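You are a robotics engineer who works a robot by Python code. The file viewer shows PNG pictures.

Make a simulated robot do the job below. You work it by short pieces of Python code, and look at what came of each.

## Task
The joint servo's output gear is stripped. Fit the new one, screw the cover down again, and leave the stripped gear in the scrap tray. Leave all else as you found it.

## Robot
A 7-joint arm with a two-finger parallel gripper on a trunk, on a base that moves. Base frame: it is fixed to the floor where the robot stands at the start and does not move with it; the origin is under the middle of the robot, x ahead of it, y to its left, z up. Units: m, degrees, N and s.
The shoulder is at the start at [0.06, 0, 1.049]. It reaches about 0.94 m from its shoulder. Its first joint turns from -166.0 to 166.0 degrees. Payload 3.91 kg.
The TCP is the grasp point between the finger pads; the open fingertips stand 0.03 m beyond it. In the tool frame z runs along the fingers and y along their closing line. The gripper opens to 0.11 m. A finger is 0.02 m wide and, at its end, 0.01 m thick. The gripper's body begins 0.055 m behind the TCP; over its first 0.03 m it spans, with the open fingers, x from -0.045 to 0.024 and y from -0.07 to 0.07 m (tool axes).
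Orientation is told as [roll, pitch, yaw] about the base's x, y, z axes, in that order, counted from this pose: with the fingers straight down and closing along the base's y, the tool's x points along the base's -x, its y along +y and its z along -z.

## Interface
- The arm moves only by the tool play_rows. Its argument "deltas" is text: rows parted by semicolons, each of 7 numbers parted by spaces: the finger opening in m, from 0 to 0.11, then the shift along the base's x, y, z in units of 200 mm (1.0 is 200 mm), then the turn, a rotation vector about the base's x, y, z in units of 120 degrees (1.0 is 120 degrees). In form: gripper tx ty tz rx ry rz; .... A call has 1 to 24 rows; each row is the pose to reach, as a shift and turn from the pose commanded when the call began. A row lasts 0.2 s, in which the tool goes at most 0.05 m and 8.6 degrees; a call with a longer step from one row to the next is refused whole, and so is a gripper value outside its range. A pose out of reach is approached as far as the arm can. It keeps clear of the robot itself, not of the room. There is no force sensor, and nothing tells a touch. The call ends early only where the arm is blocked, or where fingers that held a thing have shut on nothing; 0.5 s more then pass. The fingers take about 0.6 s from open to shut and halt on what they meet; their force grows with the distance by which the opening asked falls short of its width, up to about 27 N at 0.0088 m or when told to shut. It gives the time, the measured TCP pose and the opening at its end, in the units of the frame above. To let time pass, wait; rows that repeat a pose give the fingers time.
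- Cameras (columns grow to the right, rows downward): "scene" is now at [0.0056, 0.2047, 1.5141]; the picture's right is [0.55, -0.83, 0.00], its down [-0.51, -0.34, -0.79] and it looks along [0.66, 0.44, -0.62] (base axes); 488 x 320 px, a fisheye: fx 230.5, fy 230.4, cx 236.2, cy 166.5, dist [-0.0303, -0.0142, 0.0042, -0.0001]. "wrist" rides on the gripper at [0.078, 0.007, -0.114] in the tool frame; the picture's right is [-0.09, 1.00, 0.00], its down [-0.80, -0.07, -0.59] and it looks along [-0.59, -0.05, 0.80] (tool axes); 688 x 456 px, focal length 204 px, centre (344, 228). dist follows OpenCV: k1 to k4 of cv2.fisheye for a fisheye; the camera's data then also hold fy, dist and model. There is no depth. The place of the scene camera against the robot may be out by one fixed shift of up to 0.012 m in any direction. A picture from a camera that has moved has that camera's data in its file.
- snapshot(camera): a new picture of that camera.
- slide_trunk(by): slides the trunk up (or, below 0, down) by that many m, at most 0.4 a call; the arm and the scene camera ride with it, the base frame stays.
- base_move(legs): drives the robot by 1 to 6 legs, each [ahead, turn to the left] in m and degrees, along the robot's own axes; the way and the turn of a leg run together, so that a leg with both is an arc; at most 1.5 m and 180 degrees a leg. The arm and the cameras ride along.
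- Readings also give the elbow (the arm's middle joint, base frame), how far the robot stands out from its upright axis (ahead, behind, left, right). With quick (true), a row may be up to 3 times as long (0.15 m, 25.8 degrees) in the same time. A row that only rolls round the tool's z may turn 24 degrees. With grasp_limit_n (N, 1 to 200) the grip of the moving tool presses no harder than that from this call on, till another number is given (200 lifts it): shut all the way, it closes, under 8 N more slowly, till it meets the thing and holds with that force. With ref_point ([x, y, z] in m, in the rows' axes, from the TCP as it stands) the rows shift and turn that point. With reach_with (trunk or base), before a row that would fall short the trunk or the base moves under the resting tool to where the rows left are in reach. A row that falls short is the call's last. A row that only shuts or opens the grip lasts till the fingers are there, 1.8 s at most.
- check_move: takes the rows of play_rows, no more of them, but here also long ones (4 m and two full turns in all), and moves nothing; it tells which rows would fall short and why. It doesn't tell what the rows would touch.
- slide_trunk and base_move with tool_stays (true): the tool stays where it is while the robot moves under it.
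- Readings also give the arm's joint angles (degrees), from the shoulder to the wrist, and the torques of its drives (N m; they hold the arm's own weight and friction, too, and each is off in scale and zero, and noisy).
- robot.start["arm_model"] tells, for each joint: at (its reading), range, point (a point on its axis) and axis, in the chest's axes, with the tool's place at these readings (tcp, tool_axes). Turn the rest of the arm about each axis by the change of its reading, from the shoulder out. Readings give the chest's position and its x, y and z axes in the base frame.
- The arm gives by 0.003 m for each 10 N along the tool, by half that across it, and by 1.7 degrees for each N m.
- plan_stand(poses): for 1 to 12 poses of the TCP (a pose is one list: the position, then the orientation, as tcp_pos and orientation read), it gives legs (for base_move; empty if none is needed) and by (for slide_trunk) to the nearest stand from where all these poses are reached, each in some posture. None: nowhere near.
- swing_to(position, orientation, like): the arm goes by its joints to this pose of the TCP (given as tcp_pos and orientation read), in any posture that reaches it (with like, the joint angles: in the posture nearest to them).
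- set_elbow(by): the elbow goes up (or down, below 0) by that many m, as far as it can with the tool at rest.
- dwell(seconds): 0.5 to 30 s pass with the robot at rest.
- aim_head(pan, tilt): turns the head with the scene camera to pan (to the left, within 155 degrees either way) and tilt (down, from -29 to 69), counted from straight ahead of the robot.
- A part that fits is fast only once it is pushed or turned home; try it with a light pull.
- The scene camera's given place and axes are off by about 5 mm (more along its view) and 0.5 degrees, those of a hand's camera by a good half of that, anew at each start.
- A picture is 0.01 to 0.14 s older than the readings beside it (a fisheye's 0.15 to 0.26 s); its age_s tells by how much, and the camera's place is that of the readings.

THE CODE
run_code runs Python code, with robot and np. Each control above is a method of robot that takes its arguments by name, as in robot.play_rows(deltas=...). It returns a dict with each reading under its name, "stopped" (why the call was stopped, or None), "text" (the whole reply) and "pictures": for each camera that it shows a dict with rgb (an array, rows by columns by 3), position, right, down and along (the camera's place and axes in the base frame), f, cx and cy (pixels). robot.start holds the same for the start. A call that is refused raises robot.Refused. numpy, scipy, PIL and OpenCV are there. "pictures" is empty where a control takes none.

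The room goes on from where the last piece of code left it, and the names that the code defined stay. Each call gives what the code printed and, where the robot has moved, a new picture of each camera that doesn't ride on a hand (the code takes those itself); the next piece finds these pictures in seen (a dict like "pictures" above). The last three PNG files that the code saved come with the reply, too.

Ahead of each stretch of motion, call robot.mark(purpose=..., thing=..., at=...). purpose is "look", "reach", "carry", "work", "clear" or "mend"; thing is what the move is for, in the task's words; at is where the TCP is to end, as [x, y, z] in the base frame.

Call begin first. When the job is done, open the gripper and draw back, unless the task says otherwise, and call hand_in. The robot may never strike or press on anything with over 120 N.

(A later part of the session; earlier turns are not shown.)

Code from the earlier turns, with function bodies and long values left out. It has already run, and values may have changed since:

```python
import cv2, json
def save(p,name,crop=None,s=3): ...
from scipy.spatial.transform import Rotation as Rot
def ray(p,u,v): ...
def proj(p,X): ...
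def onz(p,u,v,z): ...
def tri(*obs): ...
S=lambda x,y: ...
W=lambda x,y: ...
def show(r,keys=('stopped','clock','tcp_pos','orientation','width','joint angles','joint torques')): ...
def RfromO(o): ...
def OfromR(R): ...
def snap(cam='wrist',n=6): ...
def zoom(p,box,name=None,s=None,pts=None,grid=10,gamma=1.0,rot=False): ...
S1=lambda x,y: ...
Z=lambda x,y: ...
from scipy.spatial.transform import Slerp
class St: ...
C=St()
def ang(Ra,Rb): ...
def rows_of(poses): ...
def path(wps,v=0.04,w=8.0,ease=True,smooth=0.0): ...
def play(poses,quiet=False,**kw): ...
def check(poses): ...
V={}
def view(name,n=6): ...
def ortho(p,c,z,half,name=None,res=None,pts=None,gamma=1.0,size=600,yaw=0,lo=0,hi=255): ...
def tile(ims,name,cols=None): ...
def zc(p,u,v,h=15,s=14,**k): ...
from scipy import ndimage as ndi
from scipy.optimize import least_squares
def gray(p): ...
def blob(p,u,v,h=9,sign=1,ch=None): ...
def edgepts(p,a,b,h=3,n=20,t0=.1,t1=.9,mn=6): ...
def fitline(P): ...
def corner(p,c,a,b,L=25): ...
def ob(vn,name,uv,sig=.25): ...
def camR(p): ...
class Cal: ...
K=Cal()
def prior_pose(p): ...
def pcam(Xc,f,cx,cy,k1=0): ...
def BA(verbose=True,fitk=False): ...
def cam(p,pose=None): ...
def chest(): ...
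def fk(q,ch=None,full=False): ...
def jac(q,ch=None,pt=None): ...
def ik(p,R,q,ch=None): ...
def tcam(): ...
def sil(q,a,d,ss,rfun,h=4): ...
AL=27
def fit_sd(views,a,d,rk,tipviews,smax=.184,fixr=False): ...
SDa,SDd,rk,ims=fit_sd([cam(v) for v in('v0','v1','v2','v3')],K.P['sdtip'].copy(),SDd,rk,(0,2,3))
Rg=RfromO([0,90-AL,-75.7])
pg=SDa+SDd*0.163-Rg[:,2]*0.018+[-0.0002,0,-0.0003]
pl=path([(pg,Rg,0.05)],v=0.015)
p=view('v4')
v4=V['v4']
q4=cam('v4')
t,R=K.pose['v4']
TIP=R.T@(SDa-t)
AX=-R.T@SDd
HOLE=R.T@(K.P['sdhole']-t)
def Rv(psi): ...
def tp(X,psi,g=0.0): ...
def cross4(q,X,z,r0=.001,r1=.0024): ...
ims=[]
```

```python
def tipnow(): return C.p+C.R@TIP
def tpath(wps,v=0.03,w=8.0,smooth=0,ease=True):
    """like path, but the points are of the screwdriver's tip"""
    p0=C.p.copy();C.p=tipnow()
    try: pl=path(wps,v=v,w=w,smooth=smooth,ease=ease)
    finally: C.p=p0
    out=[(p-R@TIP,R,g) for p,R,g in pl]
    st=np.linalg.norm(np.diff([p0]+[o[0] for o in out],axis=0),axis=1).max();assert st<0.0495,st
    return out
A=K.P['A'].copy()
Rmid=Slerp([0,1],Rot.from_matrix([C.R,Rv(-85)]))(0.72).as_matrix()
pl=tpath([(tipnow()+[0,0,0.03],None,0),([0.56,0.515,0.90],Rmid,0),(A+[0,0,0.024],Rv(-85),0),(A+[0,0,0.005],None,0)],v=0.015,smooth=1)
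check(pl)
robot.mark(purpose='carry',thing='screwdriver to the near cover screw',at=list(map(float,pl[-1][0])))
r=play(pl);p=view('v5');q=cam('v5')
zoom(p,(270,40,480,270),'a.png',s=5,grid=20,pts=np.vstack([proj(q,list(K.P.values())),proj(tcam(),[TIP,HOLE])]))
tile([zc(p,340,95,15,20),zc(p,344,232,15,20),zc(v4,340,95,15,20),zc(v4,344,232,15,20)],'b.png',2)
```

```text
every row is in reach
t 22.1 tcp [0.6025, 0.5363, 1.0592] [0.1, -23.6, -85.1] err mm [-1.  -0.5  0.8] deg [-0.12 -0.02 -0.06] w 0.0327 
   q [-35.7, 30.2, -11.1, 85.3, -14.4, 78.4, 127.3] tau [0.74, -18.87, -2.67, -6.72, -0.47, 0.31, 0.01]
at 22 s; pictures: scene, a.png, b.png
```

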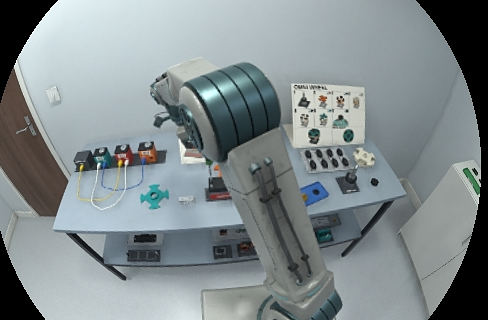

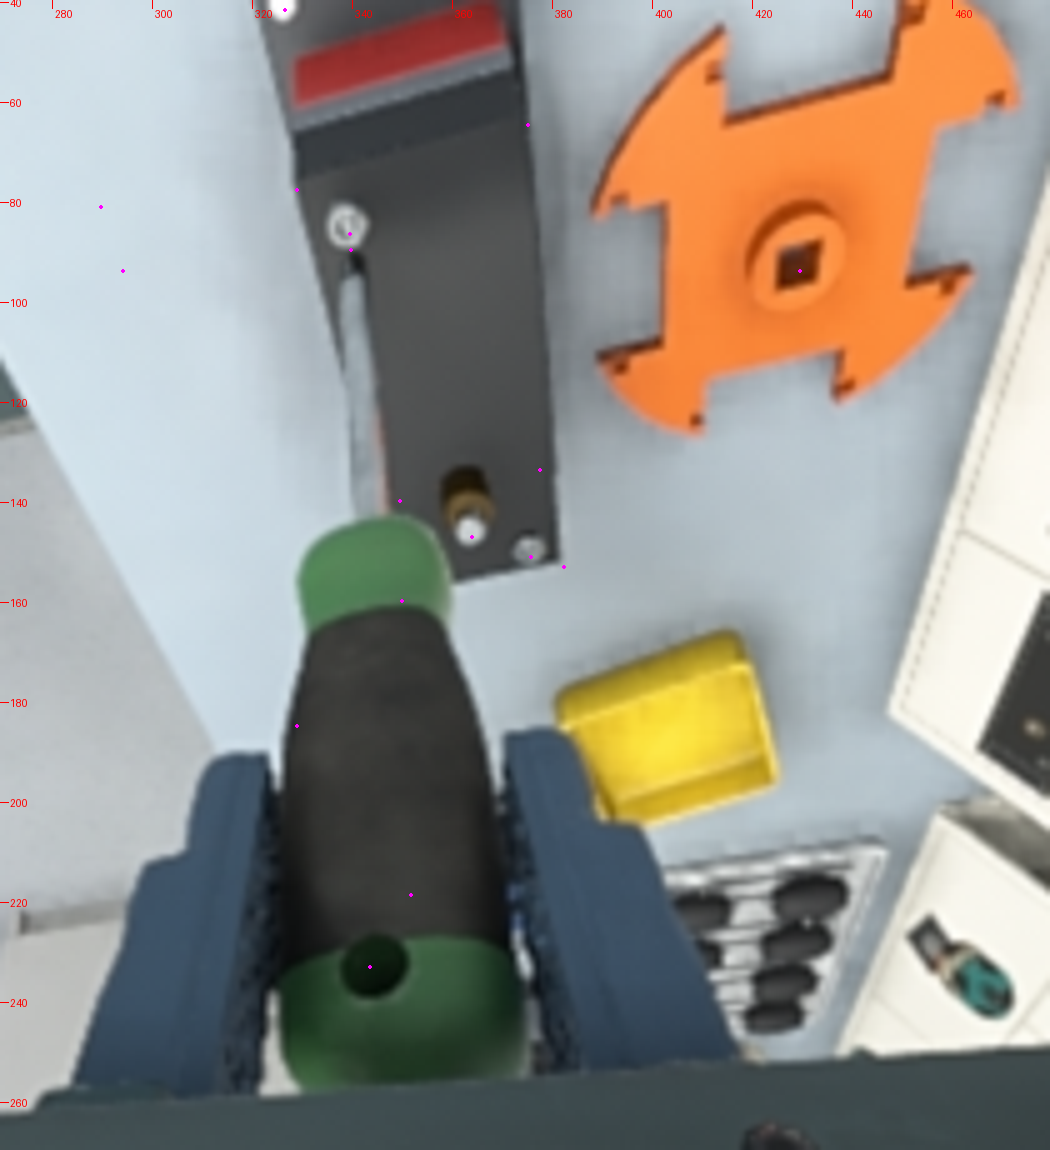

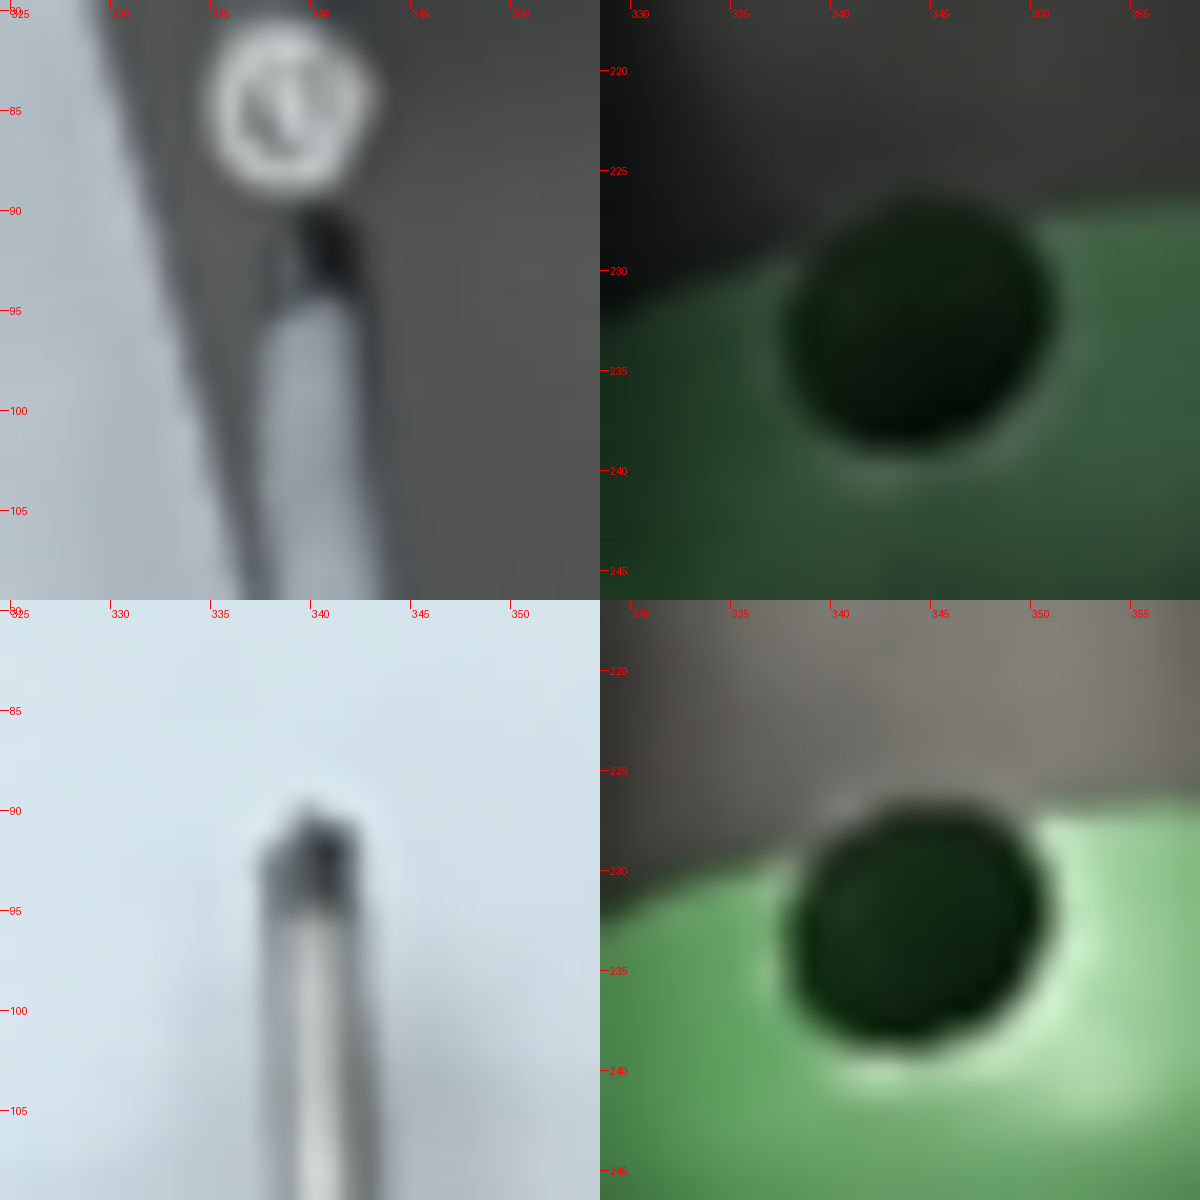

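```python
def occl(u,v,m=0):
    if not(8<u<680 and 8<v<235): return True
    if HOLDING=='sd':
        if v>88-m and abs(u-(340+(v-90)*.055))<4+m: return True
        if v>141-m and 324-m<u<370+m: return True
    if v>180-m and 285-m<u<410+m: return True
    return False
HOLDING='sd';SKIP=set()
BL=dict(A=(.0042,1,2,.35),B=(.0042,1,2,.35),shaft=(.004,1,2,.4),bFL=(.0033,1,2,.25),bFR=(.0033,1,2,.25),bBL=(.0033,1,2,.25),bBR=(.0033,1,2,.25),h1=(.0025,-1,None,.25),h2=(.0025,-1,None,.25),sq=(.007,-1,0,.2))
def servo_frame():
    c=np.array([K.P[k] for k in('cFL','cFR','cBR','cBL')]);o=c.mean(0);l=(c[0]-c[1]+c[3]-c[2]);l[2]=0;l/=np.linalg.norm(l);n=np.array([l[1],-l[0],0]);return o,n,l
def hidden(q,X,m):
    o,n,l=servo_frame();P=X+(q['position']-X)*np.linspace(0,.6,150)[:,None]-o
    return bool(((np.abs(P@n)<.026+m)&(np.abs(P@l)<.06+m)&(P[:,2]<0)).any())
def feats(q):
    out={}
    for n,(r_,sg,ch,sig) in BL.items():
        if n in SKIP: continue
        X=K.P[n];u,v=proj(q,X)[0];rp=np.abs(proj(q,[X+[r_,0,0],X+[0,r_,0],X+[.7*r_,.7*r_,0],X+[.7*r_,-.7*r_,0]])-[u,v]).max()
        if occl(u,v,rp-.6) or hidden(q,X,r_) or min(u,v)<rp+6 or u>682-rp: continue
        b=blob(q,u,v,max(4,int(rp+3)),sg,ch)
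        if b is not None and np.abs(b-[u,v]).max()<3: out[n]=(b,sig)
    return out
COVER=True
def locate(vn,add=True,verbose=True):
    p=V[vn];t0,Rp=prior_pose(p);pose=(t0,Rp)
    for it in range(3):
        q=cam(p,pose);F=feats(q);E=[]
        cs=['cFL','cFR','cBR','cBL']
        for i in range(4 if COVER else 0):
            a,b=K.P[cs[i]],K.P[cs[(i+1)%4]];e=proj(q,[a,b]);P=edgepts(q,e[0],e[1],h=3 if it==0 else 1.8,n=14,mn=4)
            P=np.array([x for x in P if not occl(*x,2)])
            if len(P)>2:E.append((a,b,P))
        def mk(x): return (t0+x[:3]*1e-3,Rot.from_rotvec(x[3:],degrees=True).as_matrix()@Rp)
        def rs(x):
            q=cam(p,mk(x));o=[((proj(q,K.P[n])[0]-b)/sg) for n,(b,sg) in F.items()]
            for a,b,P in E:
                e=proj(q,[a,b]);d=e[1]-e[0];d/=np.linalg.norm(d);o.append((P-e[0])@[-d[1],d[0]]/.6)
            e=np.concatenate(o) if o else np.zeros(0);e=np.sign(e)*np.sqrt(2*np.log1p(e*e/2))
            return np.r_[e,x[:3]/.6,x[3:]/.15]
        s=least_squares(rs,np.zeros(6));pose=mk(s.x)
    K.pose[vn]=pose;q=cam(vn)
    if add:
        for n,(b,sg) in F.items():
            if np.abs(proj(q,K.P[n])[0]-b).max()<.9: ob(vn,n,b,sg)
    if verbose: print(vn,'dpose',s.x.round(2),{n:tuple(float(z) for z in (b-proj(q,K.P[n])[0]).round(1)) for n,(b,sg) in F.items()},'edges',[len(e[2]) for e in E])
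    return q
def tipw(vn): t,R=K.pose[vn];return t+R@TIP
q=locate('v5');v5=V['v5'];ob('v5','A',(339.0,84.8),.3)
BA();
SDa,SDd,rk,ims=fit_sd([cam(v) for v in('v0','v1','v2','v3')],K.P['sdtip'].copy(),SDd,rk,(0,2,3))
t,R=K.pose['v4'];T4=R.T@(SDa-t);AX=-R.T@SDd;print(T4,proj(tcam(),T4))
o,d=ray(tcam(),339.8,89.7);TIP=o+d*((T4-o)@AX)/(d@AX);print(TIP,AX)
q=locate('v5');print((tipw('v5')-K.P['A'])*1e3,(tipw('v5')-tipnow())*1e3)
```

```text
v5 dpose [ 0.05 -1.26  0.46 -0.05 -0.12  0.02] {'bFL': (-0.1, 0.6), 'bBL': (-0.3, 0.1), 'sq': (-0.2, 0.2)} edges [4, 4, 14, 12]
HE [-1.89 -2.85  4.96 -0.23 -0.05  0.1  -0.   -0.1  -0.09 -0.  ] 
 sd [0.46 0.48 0.8  0.09 0.09 0.1  0.1  0.25 0.27 0.  ] rms 0.139 cost 15.3
big []
v0 [ 0.11 -0.09 -0.05 -0.   -0.02  0.01] vs cmd [ 0.54 -0.27  0.01] [-0.05 -0.06  0.01]
v1 [-0.04  0.01 -0.4   0.    0.   -0.02] vs cmd [ 0.34  0.19 -0.46] [ 0.1   0.04 -0.1 ]
v2 [-0.1   0.34  0.28  0.01  0.01  0.04] vs cmd [-0.13  0.85  0.73] [ 0.25 -0.17 -0.09]
v3 [ 0.04 -0.22  0.16  0.02 -0.03 -0.06] vs cmd [ 0.27 -0.38  1.61] [ 0.16  0.02 -0.25]
v4 [-0.21  0.24 -0.21  0.01  0.04  0.06] vs cmd [0.74 0.17 0.44] [-0.04 -0.04 -0.22]
v5 [ 0.2  -0.27  0.22 -0.04 -0.06 -0.01] vs cmd [ 0.35 -0.57  0.47] [-0.18 -0.02 -0.13]
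bFL [0.5901 0.548  0.8065] [0.4 0.4 0.5]
bFR [0.6224 0.4102 0.8065] [0.4 0.5 0.5]
shaft [0.6365 0.4596 0.8886] [0.4 0.4 0.5]
bBL [0.6388 0.5597 0.8065] [0.5 0.4 0.5]
A [0.6037 0.5297 0.8733] [0.4 0.4 0.5]
B [0.6575 0.4397 0.8733] [0.4 0.4 0.5]
h1 [0.5803 0.6115 0.8159] [0.5 0.7 0.6]
h2 [0.5734 0.6406 0.8159] [0.5 0.7 0.6]
cBL [0.642  0.5486 0.8697] [0.4 0.4 0.5]
cFR [0.6192 0.4207 0.8697] [0.4 0.4 0.5]
cBR [0.6694 0.4325 0.8698] [0.4 0.4 0.5]
pBL [0.6439 0.5676 0.8045] [0.8 0.7 2.3]
cFL [0.5921 0.537  0.8697] [0.5 0.4 0.5]
sq [0.7349 0.492  0.8179] [0.6 0.4 0.5]
sdtip [0.5362 0.5055 0.8057] [0.5 0.5 0.9]
sdband [0.5396 0.491  0.8097] [0.5 0.5 1.5]
sdhole [0.5801 0.3212 0.8316] [0.5 0.6 0.7]
ngear [0.6331 0.1896 0.8344] [0.7 1.  1.1]
bBR [0.6713 0.4215 0.8065] [0.5 0.6 0.5]
[0.5363 0.5056 0.8064] [ 0.2437 -0.9679  0.0617] -75.86536555137026 3.534614750191471 [0.0026 0.0123 0.0147 0.0157 0.0157 0.016  0.0159] 0.1525548393844483 bottom [0.802  0.8004 0.8    0.8005 0.8009 0.8019]
[ 0.0642 -0.0004  0.1679] [[339.7428  89.7215]]
[ 0.0642 -0.0003  0.1679] [ 0.399  -0.0009  0.917 ]
v5 dpose [-0.08 -0.83  0.28  0.04 -0.09  0.02] {'bFL': (-0.1, 0.4), 'bBL': (-0.3, 0.1), 'sq': (-0.2, 0.2)} edges [4, 4, 14, 12]
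[ 0.5753 -2.341   6.0305] [ 0.2147 -1.4418  0.5522]
at 22 s; pictures: none, as the robot has not moved
```

```python
NV=[5]
def look(target=None,n=6,contact=False,img='a.png',verbose=False):
    NV[0]+=1;vn='v%d'%NV[0];p=view(vn,n);p['contact']=contact;q=locate(vn,verbose=verbose);C.vn=vn
    C.bias=tipw(vn)-tipnow();s='%s tip %s bias %s'%(vn,tipw(vn),(C.bias*1e3).round(2))
    if target is not None: s+=' rel %s'%((tipw(vn)-target)*1e3).round(2)
    print(s,'tilt',np.degrees((K.pose[vn][1]@AX)[:2]).round(2))
    if img: tile([zc(p,340,92,15,20,pts=np.vstack([proj(tcam(),TIP)]+([proj(q,target)] if target is not None else []))),zoom(p,(240,50,440,250),s=3,grid=20)],img)
    return q
A=K.P['A'].copy();C.bias=tipw('v5')-tipnow()
pl=tpath([(A+[0,0,0.003]-C.bias,Rv(-85),0),(A+[0,0,-0.003]-C.bias,None,0)],v=0.003)
robot.mark(purpose='work',thing='near cover screw',at=list(map(float,pl[-1][0])))
r=play(pl);SKIP.add('A');q=look(A,contact=True)
```

```text
t 23.3 tcp [0.6029, 0.5383, 1.0509] [0.0, -23.6, -85.1] err mm [-0.1 -0.9  1.6] deg [-0.09  0.04 -0.1 ] w 0.0327 
   q [-35.9, 30.9, -11.1, 85.4, -14.2, 77.7, 127.6] tau [1.29, -16.81, -2.3, -5.79, -0.28, -0.12, 0.0]
v6 tip [0.6034 0.5299 0.8711] bias [-0.15 -1.24  1.33] rel [-0.36  0.21 -2.22] tilt [-0.07  0.07]
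at 23 s; pictures: scene, a.png
```

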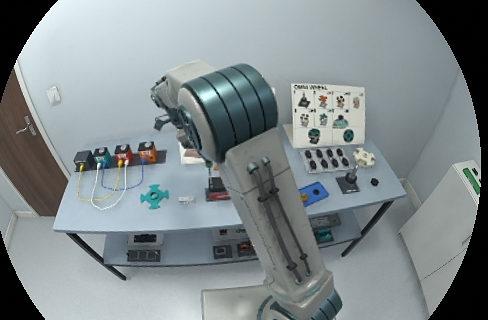

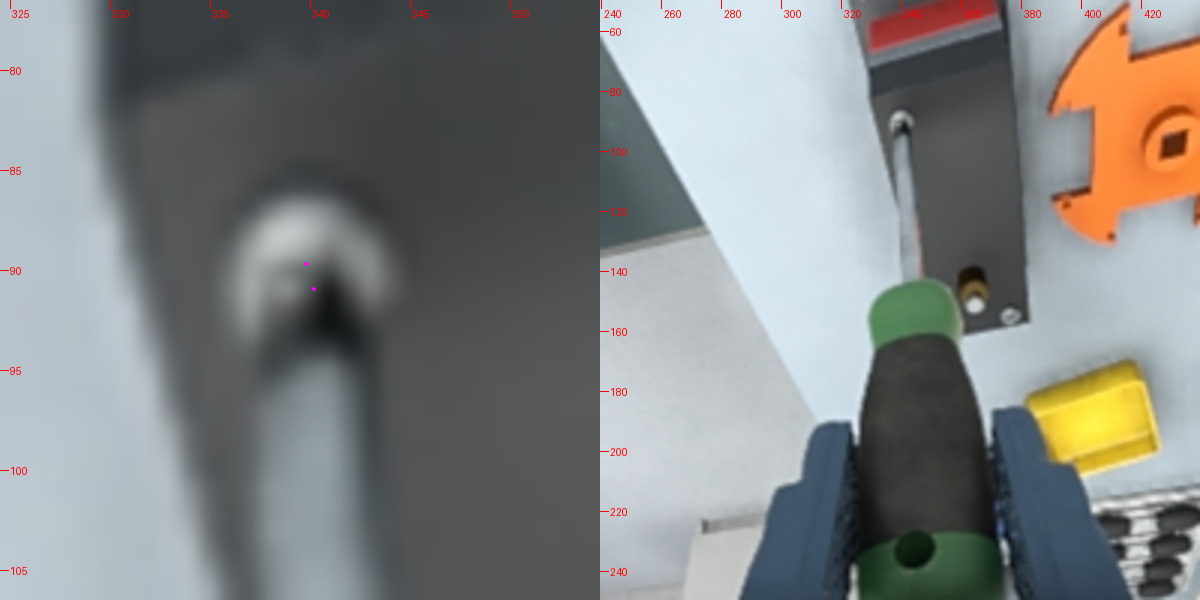

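```python
B0=np.array([0.0002,0.0,0.0005]);C.psi=-85
def turn(X1,psi1,step=8.4,ramp=3,z0=None):
    """turn the upright screwdriver to psi1; the tip's xy goes to X1 over the first rows, its z goes from z0 to X1's"""
    X0=tipnow();n=1
    while True:
        st=np.ones(n)
        if n>3: st[0]=.5;st[-1]=.5
        if st.sum()*step>=abs(psi1-C.psi):break
        n+=1
    f=np.cumsum(st)/st.sum();out=[];z0=X0[2] if z0 is None else z0
    for i,s in enumerate(f):
        k=min(1,(i+1)/min(ramp,n));X=X0+(X1-X0)*k;X[2]=z0+(X1[2]-z0)*s;out.append(tp(X,C.psi+(psi1-C.psi)*s))
    C.psi=psi1;return out
X=np.r_[A[:2],0.8711-0.002]-B0
pl=[tp(np.r_[tipnow()[:2],X[2]],-85)]+turn(X,5,z0=X[2])
r=play(pl);q=look(A,contact=True,verbose=True)
```

```text
t 26.4 tcp [0.5966, 0.5303, 1.0513] [0.4, -23.3, 5.1] err mm [1.2 1.1 3.1] deg [0.3  0.24 0.26] w 0.0327 
   q [-22.1, 13.2, 3.7, 112.2, -22.2, 36.5, 48.4] tau [0.81, -12.16, -1.63, -5.23, -0.46, -0.04, -0.04]
v7 dpose [ 0.26 -1.4   0.08 -0.16  0.02 -0.02] {'B': (0.1, 0.2), 'shaft': (0.0, 0.2), 'bFL': (0.1, 0.1), 'bFR': (-0.1, -0.1), 'bBL': (-0.1, -0.2), 'h1': (-0.2, 0.0), 'h2': (-0.1, 0.0), 'sq': (-0.0, 0.1)} edges [14, 14, 11, 14]
v7 tip [0.6037 0.5292 0.8717] bias [ 0.19 -0.5   3.13] rel [-0.01 -0.5  -1.55] tilt [-0.17  0.08]
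at 26 s; pictures: scene, a.png
```

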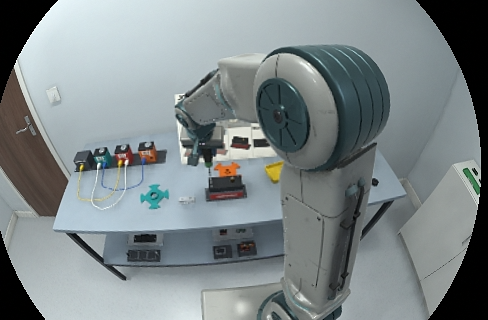

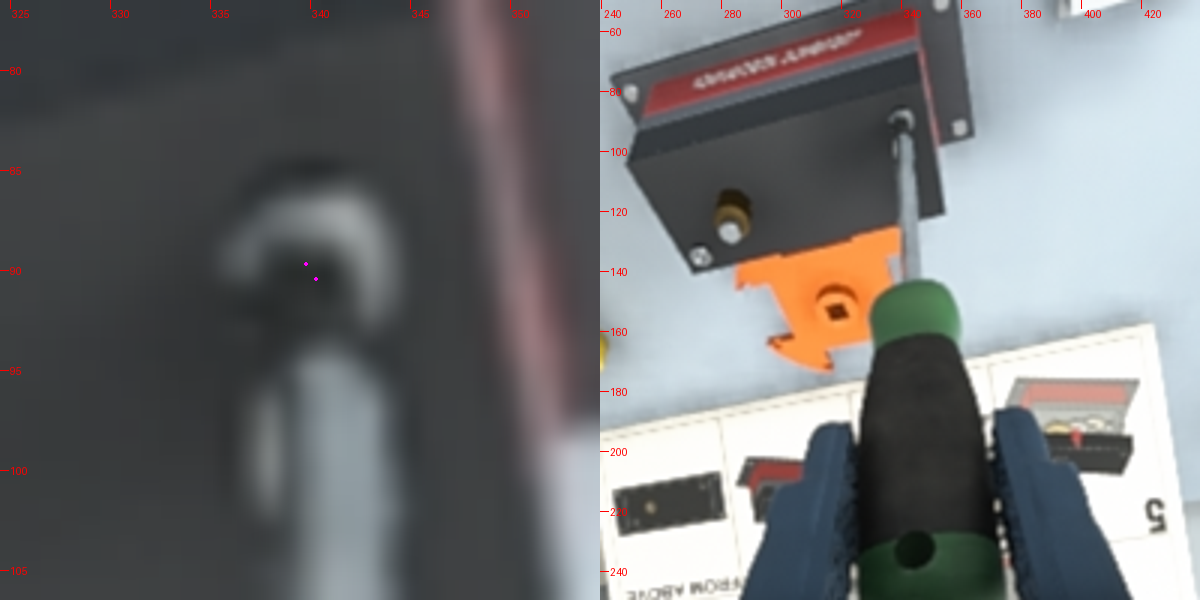

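```python
def slip(p):
    f=p['f32'];s=4
    a=cv2.resize(f[135:175,320:370],None,fx=s,fy=s,interpolation=cv2.INTER_CUBIC);g=(a[...,1]-(a[...,0]+a[...,2])/2)
    m=g>0.45*np.median(g[14*s:22*s,15*s:33*s]);L,n=ndi.label(m);m=ndi.binary_fill_holes(L==L[18*s,24*s]);y,x=np.nonzero(m)
    c1=np.array([320+(x.mean()+.5)/s-.5,135+(y.mean()+.5)/s-.5])
    a=cv2.resize(f[222:244,333:356,1],None,fx=s,fy=s,interpolation=cv2.INTER_CUBIC)
    th=np.radians(np.arange(-20,185,8));P=[]
    for t in th:
        rr=np.arange(3,10,.1);pr=cv2.remap(f[...,1],(344.4+rr*np.cos(t)).astype(np.float32)[None],(232.8+rr*np.sin(t)).astype(np.float32)[None],cv2.INTER_CUBIC)[0]
        i=ndi.gaussian_filter1d(pr,5,order=1).argmax();P.append((344.4+rr[i]*np.cos(t),232.8+rr[i]*np.sin(t)))
    P=np.array(P);c=least_squares(lambda c:np.linalg.norm(P-c,axis=1)-6.6,[344.4,232.8]).x
    return c1.round(2),c.round(2)
for v in('v4','v5','v6','v7'):print(v,slip(V[v]))
for e in(200,215,225):
    check([tp(X,a) for a in np.linspace(13,e,24)])
tile([zoom(V[v],(320,80,370,170),s=8) for v in('v4','v6','v7')],'a.png')
```

```text
v4 (array([343.66, 153.81]), array([344.16, 232.54]))
v5 (array([343.78, 153.77]), array([344.19, 232.56]))
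v6 (array([343.8 , 153.79]), array([344.22, 232.56]))
v7 (array([345.31, 153.72]), array([344.22, 232.63]))
every row is in reach
every row is in reach
every row is in reach
at 26 s; pictures: scene, a.png
```

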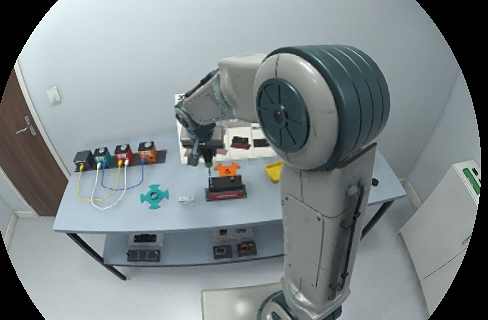

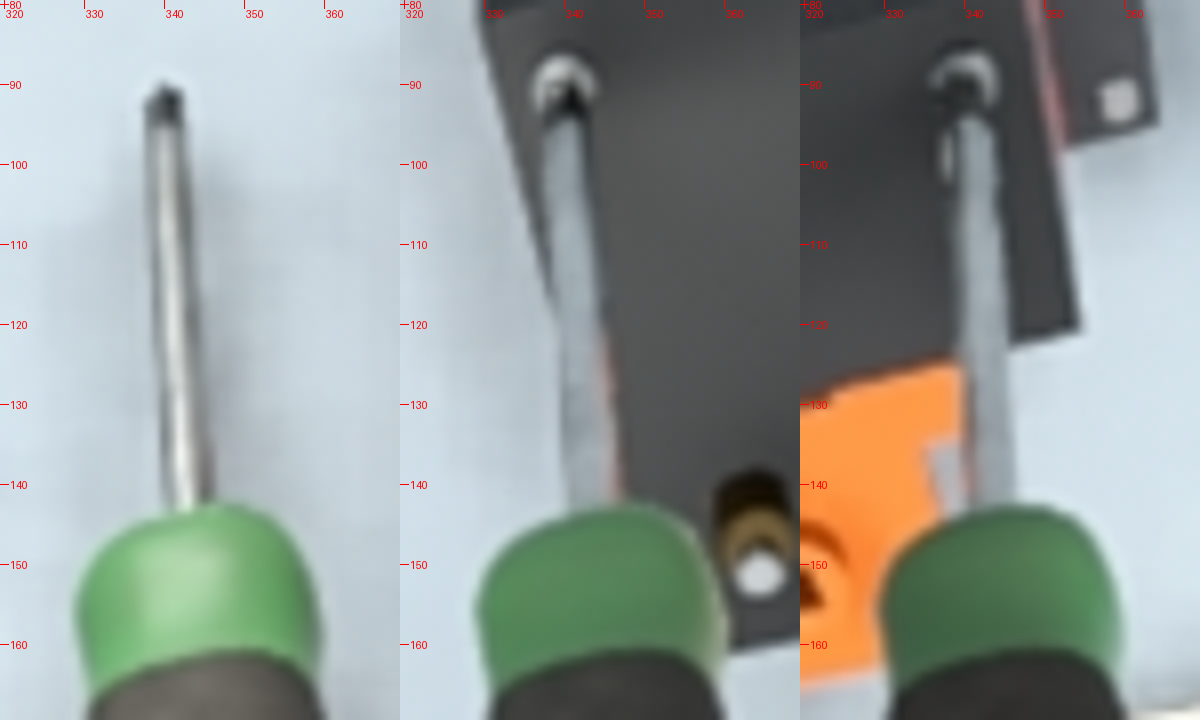

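```python
X=np.r_[A[:2],0.8717-0.0017]-B0
pl=turn(X,215)
robot.mark(purpose='work',thing='near cover screw',at=list(map(float,pl[-1][0])))
r=play(pl);q=look(A,contact=True,verbose=True);print(slip(V[C.vn]),r['text'])
```

```text
t 29.4 tcp [0.6058, 0.5216, 1.0504] [0.3, -23.8, 110.1] err mm [-0.3 -0.4  1.7] deg [0.19 0.31 0.22] w 0.0327 
   q [19.2, 26.6, 38.3, 98.6, 8.9, 57.2, -87.1] tau [0.12, -14.14, 0.83, -4.68, -0.16, -0.5, -0.14]
t 32.4 tcp [0.6117, 0.5351, 1.0517] [-0.2, -23.3, -144.7] err mm [1.5 0.9 2.6] deg [ 0.32 -0.04  0.22] w 0.0327 
   q [8.0, 46.0, 51.1, 74.3, -27.4, 97.7, -160.9] tau [0.95, -17.36, 2.45, -3.11, -0.15, -0.15, -0.04]
v8 dpose [-0.74  0.04  0.59  0.03 -0.04 -0.52] {'B': (0.3, -0.3), 'shaft': (0.3, -0.3), 'bFL': (-0.0, 0.1), 'bBL': (0.1, 0.1), 'h1': (0.0, 0.1), 'h2': (0.1, 0.4)} edges [12, 14, 8, 8]
v8 tip [0.605  0.5309 0.8725] bias [1.51 1.14 2.99] rel [ 1.31  1.14 -0.78] tilt [0.09 0.34]
(array([343.47, 154.14]), array([344.3 , 232.03])) clock: 32.4
tcp_pos: [0.6117, 0.5351, 1.0517]
orientation: [-0.2, -23.3, -144.7]
width: 0.0327
joint angles: [8.0, 46.0, 51.1, 74.3, -27.4, 97.7, -160.9]
joint torques: [0.95, -17.36, 2.45, -3.11, -0.15, -0.15, -0.04]
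elbow: [0.46, 0.3079, 1.2943]
joints allow a turn about the tool's z of: [360.0, -30.0]
trunk travel left (down, up): [-0.494, 0.116]
robot x, y, heading: [0.1135, 0.2504, 11.9]
stands out: [0.686, 0.257, 0.268, 0.258]
chest position: [0.1134, 0.2464, 1.0503]
chest axes: [[0.9777, 0.2102, 0.0001], [-0.2102, 0.9777, 0.0], [-0.0001, 0.0, 1.0]]
head pan, tilt: [-6.1, 45.9]
at 32 s; pictures: scene, a.png
```

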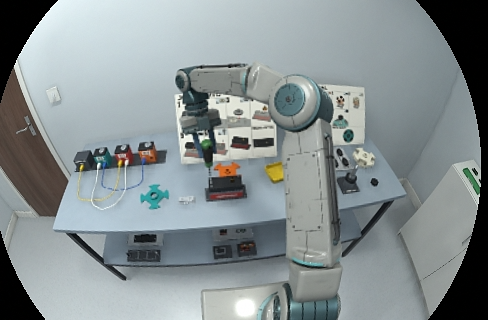

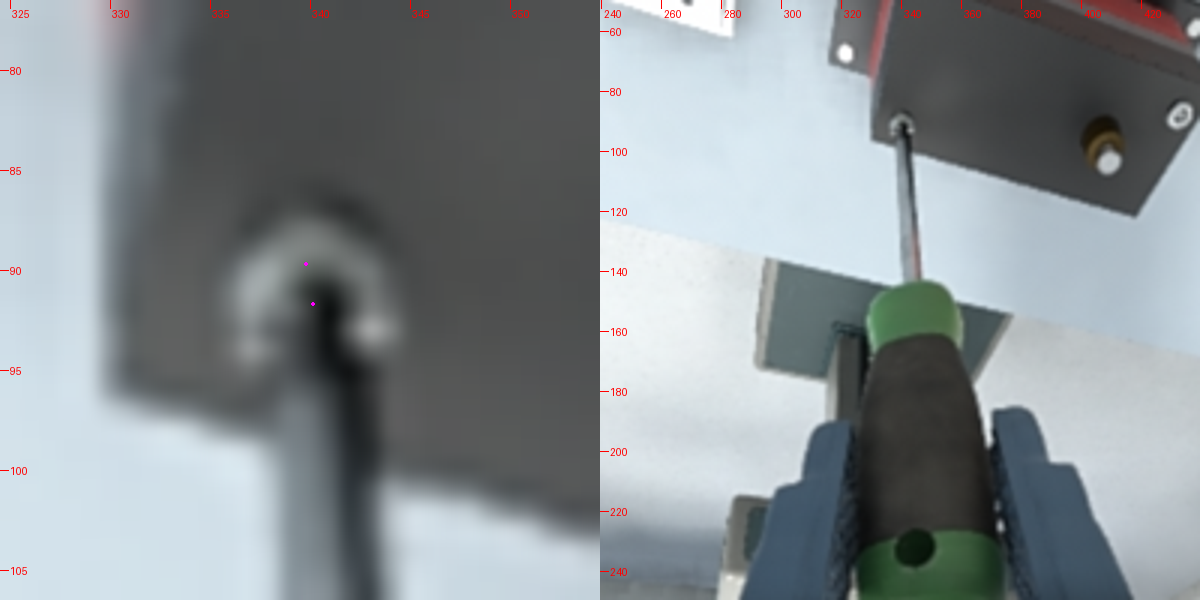

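```python
def back(psi1,Xh):
    X0=tipnow();X0[2]=Xh[2];first=[tp(np.r_[X0[:2],(tipnow()[2]+Xh[2])/2],C.psi),tp(X0,C.psi)]
    return first+turn(Xh,psi1,z0=Xh[2])
Xh=np.r_[A[:2],0.8800]
pl=back(-145,Xh);check(pl);
```

```text
would fall short: row 13, 14, 15, 16, 17, 18, 19, 20, 21, 22 (row 13: joint 6, 7 at its end (1 is at the shoulder); short by 0.001 m and 144.0 degrees; another posture of the arm reaches the last pose; with reach_with the robot looks for a place from which the rows are in reach)
at 32 s; pictures: scene
```

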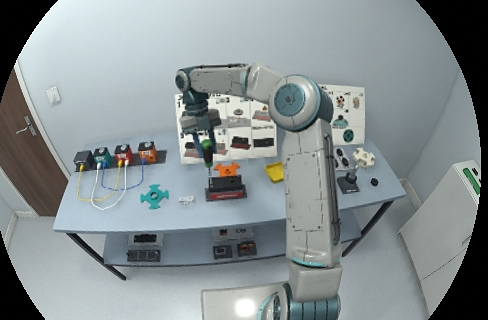

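```python
def rows_of(poses):
    out=[];prev=np.zeros(3)
    for p,R,g in poses:
        t=(np.array(p)-C.p)/0.2; rv=Rot.from_matrix(R@C.R.T).as_rotvec(degrees=True);n=np.linalg.norm(rv)
        if np.linalg.norm(prev)>90:
            u=rv/n if n>1e-3 else prev/np.linalg.norm(prev)
            rv=min([rv,rv-360*u,rv+360*u],key=lambda c:np.linalg.norm(c-prev))
        prev=rv
        out.append('%.4f '%g+' '.join('%.6f'%x for x in list(t)+list(rv/120)))
    return '; '.join(out)
check(pl)
```

```text
every row is in reach
at 32 s; pictures: scene
```

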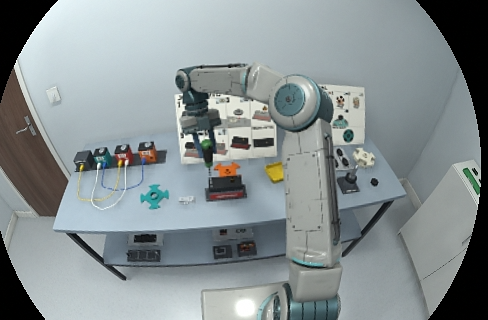

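```python
robot.mark(purpose='work',thing='near cover screw',at=list(map(float,pl[-1][0])))
r=play(pl[:23]);q=look(A,verbose=True,img='b.png');print(slip(V[C.vn]))
r=play(pl[23:]);q=look(A,verbose=True);print(slip(V[C.vn]))
for v in('v9','v10'):
    q=cam(v);b=blob(q,*proj(q,A+[0,0,.001])[0],7,1,2);print(b,proj(q,A));X=onz(q,*b,A[2]+.001);print((X-A)*1e3,[cross4(q,X,X[2]-dz) for dz in(0,.0007,.0015)])
```

```text
t 37.4 tcp [0.5996, 0.5233, 1.0603] [0.1, -23.6, 43.2] err mm [ 1.9 -1.   0.7] deg [ 0.09 -0.03 -0.13] w 0.0328 
   q [0.1, 11.9, 20.0, 113.2, 1.8, 32.5, -13.8] tau [0.98, -13.13, -0.38, -6.9, 0.07, -0.45, -0.03]
v9 dpose [ 0.6  -0.37  0.09 -0.03 -0.04 -0.  ] {'B': (0.0, 0.4), 'shaft': (-0.2, 0.1), 'bFL': (0.1, 0.2), 'h1': (-0.1, -0.1), 'h2': (-0.2, -0.0), 'sq': (-0.0, 0.0)} edges [14, 13, 14, 5]
v9 tip [0.6057 0.5288 0.88  ] bias [ 2.01 -0.91 -0.05] rel [ 2.01 -0.91  6.68] tilt [0.12 0.03]
(array([344.98, 153.94]), array([344.37, 231.97]))
t 42.3 tcp [0.6108, 0.5333, 1.0582] [0.1, -23.6, -145.0] err mm [ 0.4 -0.9 -1.4] deg [-0.08  0.05  0.04] w 0.0328 
   q [-31.5, 37.8, -18.6, 73.4, 7.8, 93.9, 170.3] tau [0.08, -20.48, -3.09, -6.74, -0.11, 0.69, 0.0]
v10 dpose [ 0.58  0.09  0.23  0.22 -0.08  0.06] {'B': (0.2, -0.0), 'shaft': (0.3, 0.1), 'bFL': (0.0, 0.1), 'bBL': (0.3, 0.2), 'h1': (0.1, -0.0), 'h2': (0.2, -0.1)} edges [12, 14, 14, 10]
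v10 tip [0.605  0.5297 0.8793] bias [ 1.24 -0.06 -0.7 ] rel [ 1.24 -0.06  6.03] tilt [0.01 0.15]
(array([343.49, 153.65]), array([344.34, 231.76]))
[341.3581  85.8891] [[341.3353  85.6087]]
[-0.1372 -0.1187  1.    ] [(np.float64(-11.6), np.float64(1.9)), (np.float64(-4.9), np.float64(0.8)), (np.float64(27.0), np.float64(1.3))]
[338.8889  87.9534] [[339.0628  87.9398]]
[0.2902 0.4225 1.    ] [(np.float64(16.8), np.float64(1.5)), (np.float64(33.5), np.float64(1.2)), (np.float64(42.9), np.float64(1.9))]
at 42 s; pictures: scene, b.png, a.png
```

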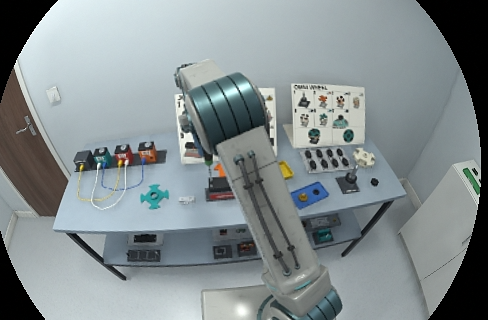

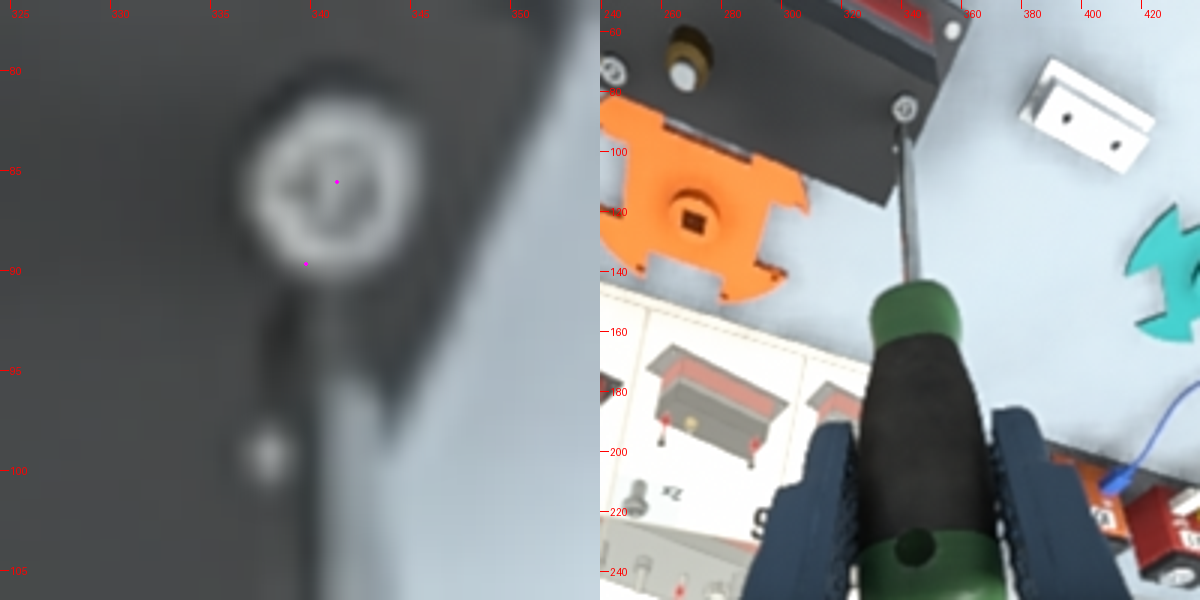

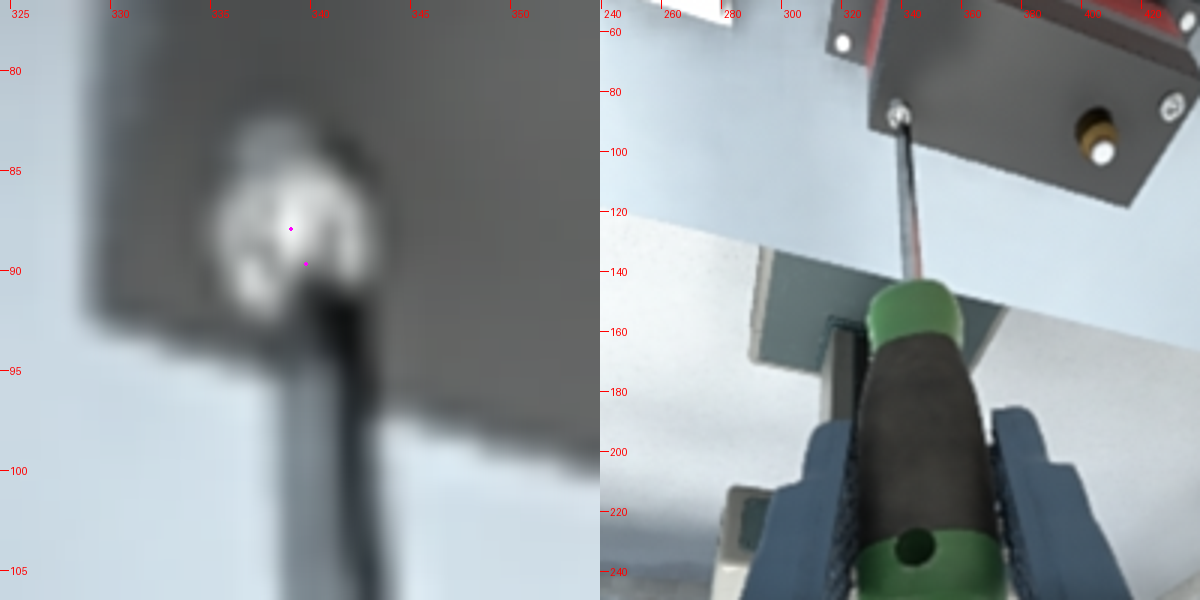

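```python
def vedge(p,u0,u1,v0,h=3,feat='gray',sign=0):
    f=p['f32'];g={'gray':f.mean(2),'green':f[...,1]-(f[...,0]+f[...,2])/2}[feat]
    s=np.arange(v0-h-2,v0+h+2,.05);out=[]
    for u in range(u0,u1+1):
        pr=cv2.remap(g,np.full((1,len(s)),u,np.float32),s.astype(np.float32)[None],cv2.INTER_CUBIC)[0]
        gr=ndi.gaussian_filter1d(pr,10,order=1,mode='nearest');gr=np.abs(gr) if sign==0 else gr*sign;gr[np.abs(s-v0)>h]=0;i=gr.argmax()
        w=np.clip(gr-.5*gr[i],0,None)*(np.abs(s-s[i])<2);out.append(w@s/w.sum())
    return np.mean(out)
def inhand(p): return np.array([vedge(p,340,341,95,2.5,sign=1),vedge(p,347,350,142.7),vedge(p,344,350,161,feat='green',sign=-1),vedge(p,354,361,227.2,feat='green',sign=1),slip(p)[1][1],vedge(p,380,400,253,4)])
for v in V:
    if int(v[1:])>3: print(v,inhand(V[v]).round(2))
q=cam('v9');tile([ortho(q,A,A[2]+dz,.007,size=400,pts=[A],lo=60,hi=170) for dz in(0,)]+[ortho(cam('v5'),A,A[2],.007,size=400,pts=[A],lo=80,hi=230),ortho(cam('v10'),A,A[2],.007,size=400,pts=[A],lo=80,hi=230)],'a.png')
zoom(V['v9'],(100,130,340,280),'b.png',s=5,rot=True)
```

```text
v4 [ 95.19 142.33 161.   226.93 232.54 253.02]
v5 [ 94.55 142.2  160.84 226.85 232.56 253.51]
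v6 [ 94.39 142.3  160.82 226.88 232.56 253.48]
v7 [ 94.17 142.66 160.74 226.98 232.63 253.25]
v8 [ 95.8  142.97 160.88 226.38 232.03 253.19]
v9 [ 95.33 142.81 160.74 226.25 231.97 253.06]
v10 [ 94.72 142.63 160.43 226.11 231.76 253.31]
at 42 s; pictures: a.png, b.png
```

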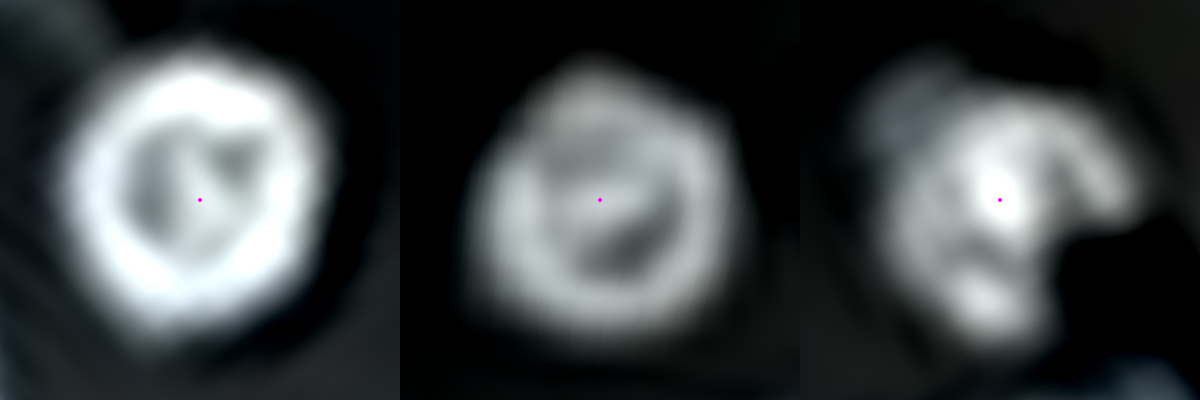

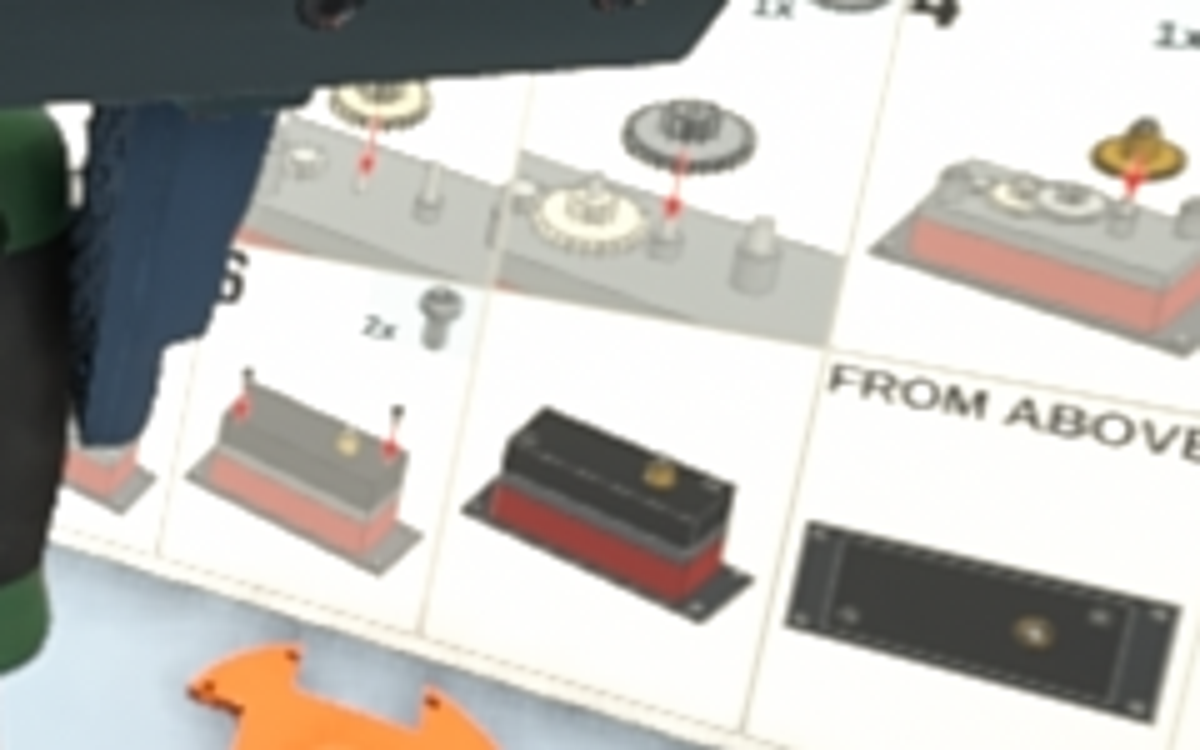

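```python
def setref(vns):
    global TIP0,AX0,IH0
    TIP0=TIP.copy();AX0=AX.copy();IH0=np.mean([inhand(V[v]) for v in vns],0)
setref(['v4','v5','v6','v7'])
FE=np.array([(.015,.0025),(.105,.0125),(.125,.012),(.186,.0155),(.19,.0155)])
def est_tip(p,sig=(.4,.3,.1,.08,.08)):
    m=(inhand(p)-IH0)[:5];N0=np.array([AX0[2],0,-AX0[0]])
    def mk(x):
        Rr=Rot.from_euler('y',-x[0],degrees=True).as_matrix();pv=TIP0-AX0*.16
        return pv+Rr@(TIP0-pv)+AX0*x[1]*1e-3+N0*x[2]*1e-3,Rr@AX0,Rr@N0
    def f(x):
        T,a,n=mk(x);return proj(tcam(),T-FE[:,:1]*a+FE[:,1:]*n)[:,1]
    f0=f(np.zeros(3));s=least_squares(lambda x:np.r_[(f(x)-f0-m)/sig,x[0]/3,x[1]/2,x[2]/.15],np.zeros(3),loss='soft_l1')
    T,a,n=mk(s.x);print('in hand',m.round(2),'pivot,slide,lat',s.x.round(2),'dtip',((T-TIP0)*1e3).round(2));return T,a
def upd_tip(vn=None,**k):
    global TIP,AX
    vn=vn or C.vn;TIP,AX=est_tip(V[vn],**k);C.bias=tipw(vn)-tipnow()
for v in('v8','v9'):est_tip(V[v])
upd_tip('v10');print((tipw('v10')-A)*1e3)
def seat(Xs,press=0.0018):
    b=np.r_[C.bias[:2],B0[2]]
    return [tp(Xs+[0,0,0.0045]-b,C.psi),tp(Xs+[0,0,0.0015]-b,C.psi),tp(Xs+[0,0,-0.0005]-b*[.8,.8,1],C.psi),tp(Xs+[0,0,-press]-b*[.6,.6,1],C.psi)]
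def stroke(Xs,psi1,rise,press=0.0018,first=True):
    pl=seat(Xs,press) if first else [(C.p,C.R,0)];sv=(C.p,C.R);C.p,C.R=pl[-1][:2]
    try: p2=turn(Xs+[0,0,rise-press]-B0,psi1)
    finally: C.p,C.R=sv
    return (pl if first else [])+p2
pl=stroke(np.r_[A[:2],0.8720],215,0.001)
robot.mark(purpose='work',thing='near cover screw',at=list(map(float,pl[-1][0])))
r=play(pl[:24]);q=look(A,contact=True,img='b.png');T,_=est_tip(V[C.vn])
e=K.pose[C.vn][0]+K.pose[C.vn][1]@T-A
if np.linalg.norm(e[:2])<0.0018:
    r=play(pl[24:]);q=look(A,contact=True);est_tip(V[C.vn])
```

```text
in hand [ 1.23  0.59  0.03 -0.53 -0.54] pivot,slide,lat [0.47 0.1  0.02] dtip [-1.15 -0.    0.61]
in hand [ 0.75  0.44 -0.11 -0.67 -0.6 ] pivot,slide,lat [0.35 0.24 0.01] dtip [-0.8 -0.   0.6]
in hand [ 0.15  0.25 -0.42 -0.8  -0.81] pivot,slide,lat [0.15 0.47 0.01] dtip [-0.18 -0.    0.59]
[ 0.9128 -0.2902  5.5588]
t 47.5 tcp [0.5966, 0.5281, 1.0522] [0.0, -23.2, 18.5] err mm [0.8 0.7 1.9] deg [-0.1   0.14  0.24] w 0.0328 
   q [-14.3, 12.3, 9.8, 113.4, -15.9, 33.1, 28.8] tau [0.41, -11.37, -1.84, -4.36, -0.47, -0.23, -0.02]
v11 tip [0.6042 0.5291 0.8722] bias [ 0.68 -0.64  2.01] rel [ 0.48 -0.64 -1.11] tilt [-0.14 -0.05]
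in hand [-0.47 -0.22 -0.77 -0.81 -0.7 ] pivot,slide,lat [-0.16  0.6   0.04] dtip [ 0.67 -0.    0.36]
t 52.9 tcp [0.6116, 0.5354, 1.0525] [0.0, -23.2, -144.9] err mm [1.4 1.2 1.7] deg [ 0.14 -0.11  0.1 ] w 0.0328 
   q [8.9, 47.0, 53.7, 74.0, -29.1, 98.5, -159.5] tau [-0.01, -18.6, 2.93, -4.03, 0.14, 0.15, -0.06]
v12 tip [0.6057 0.5312 0.8729] bias [2.14 1.51 2.17] rel [ 1.94  1.51 -0.4 ] tilt [0.2  0.16]
in hand [ 1.8   0.59 -0.24 -1.57 -1.68] pivot,slide,lat [0.86 0.64 0.01] dtip [-1.95 -0.    1.53]
at 53 s; pictures: scene, b.png, a.png
```

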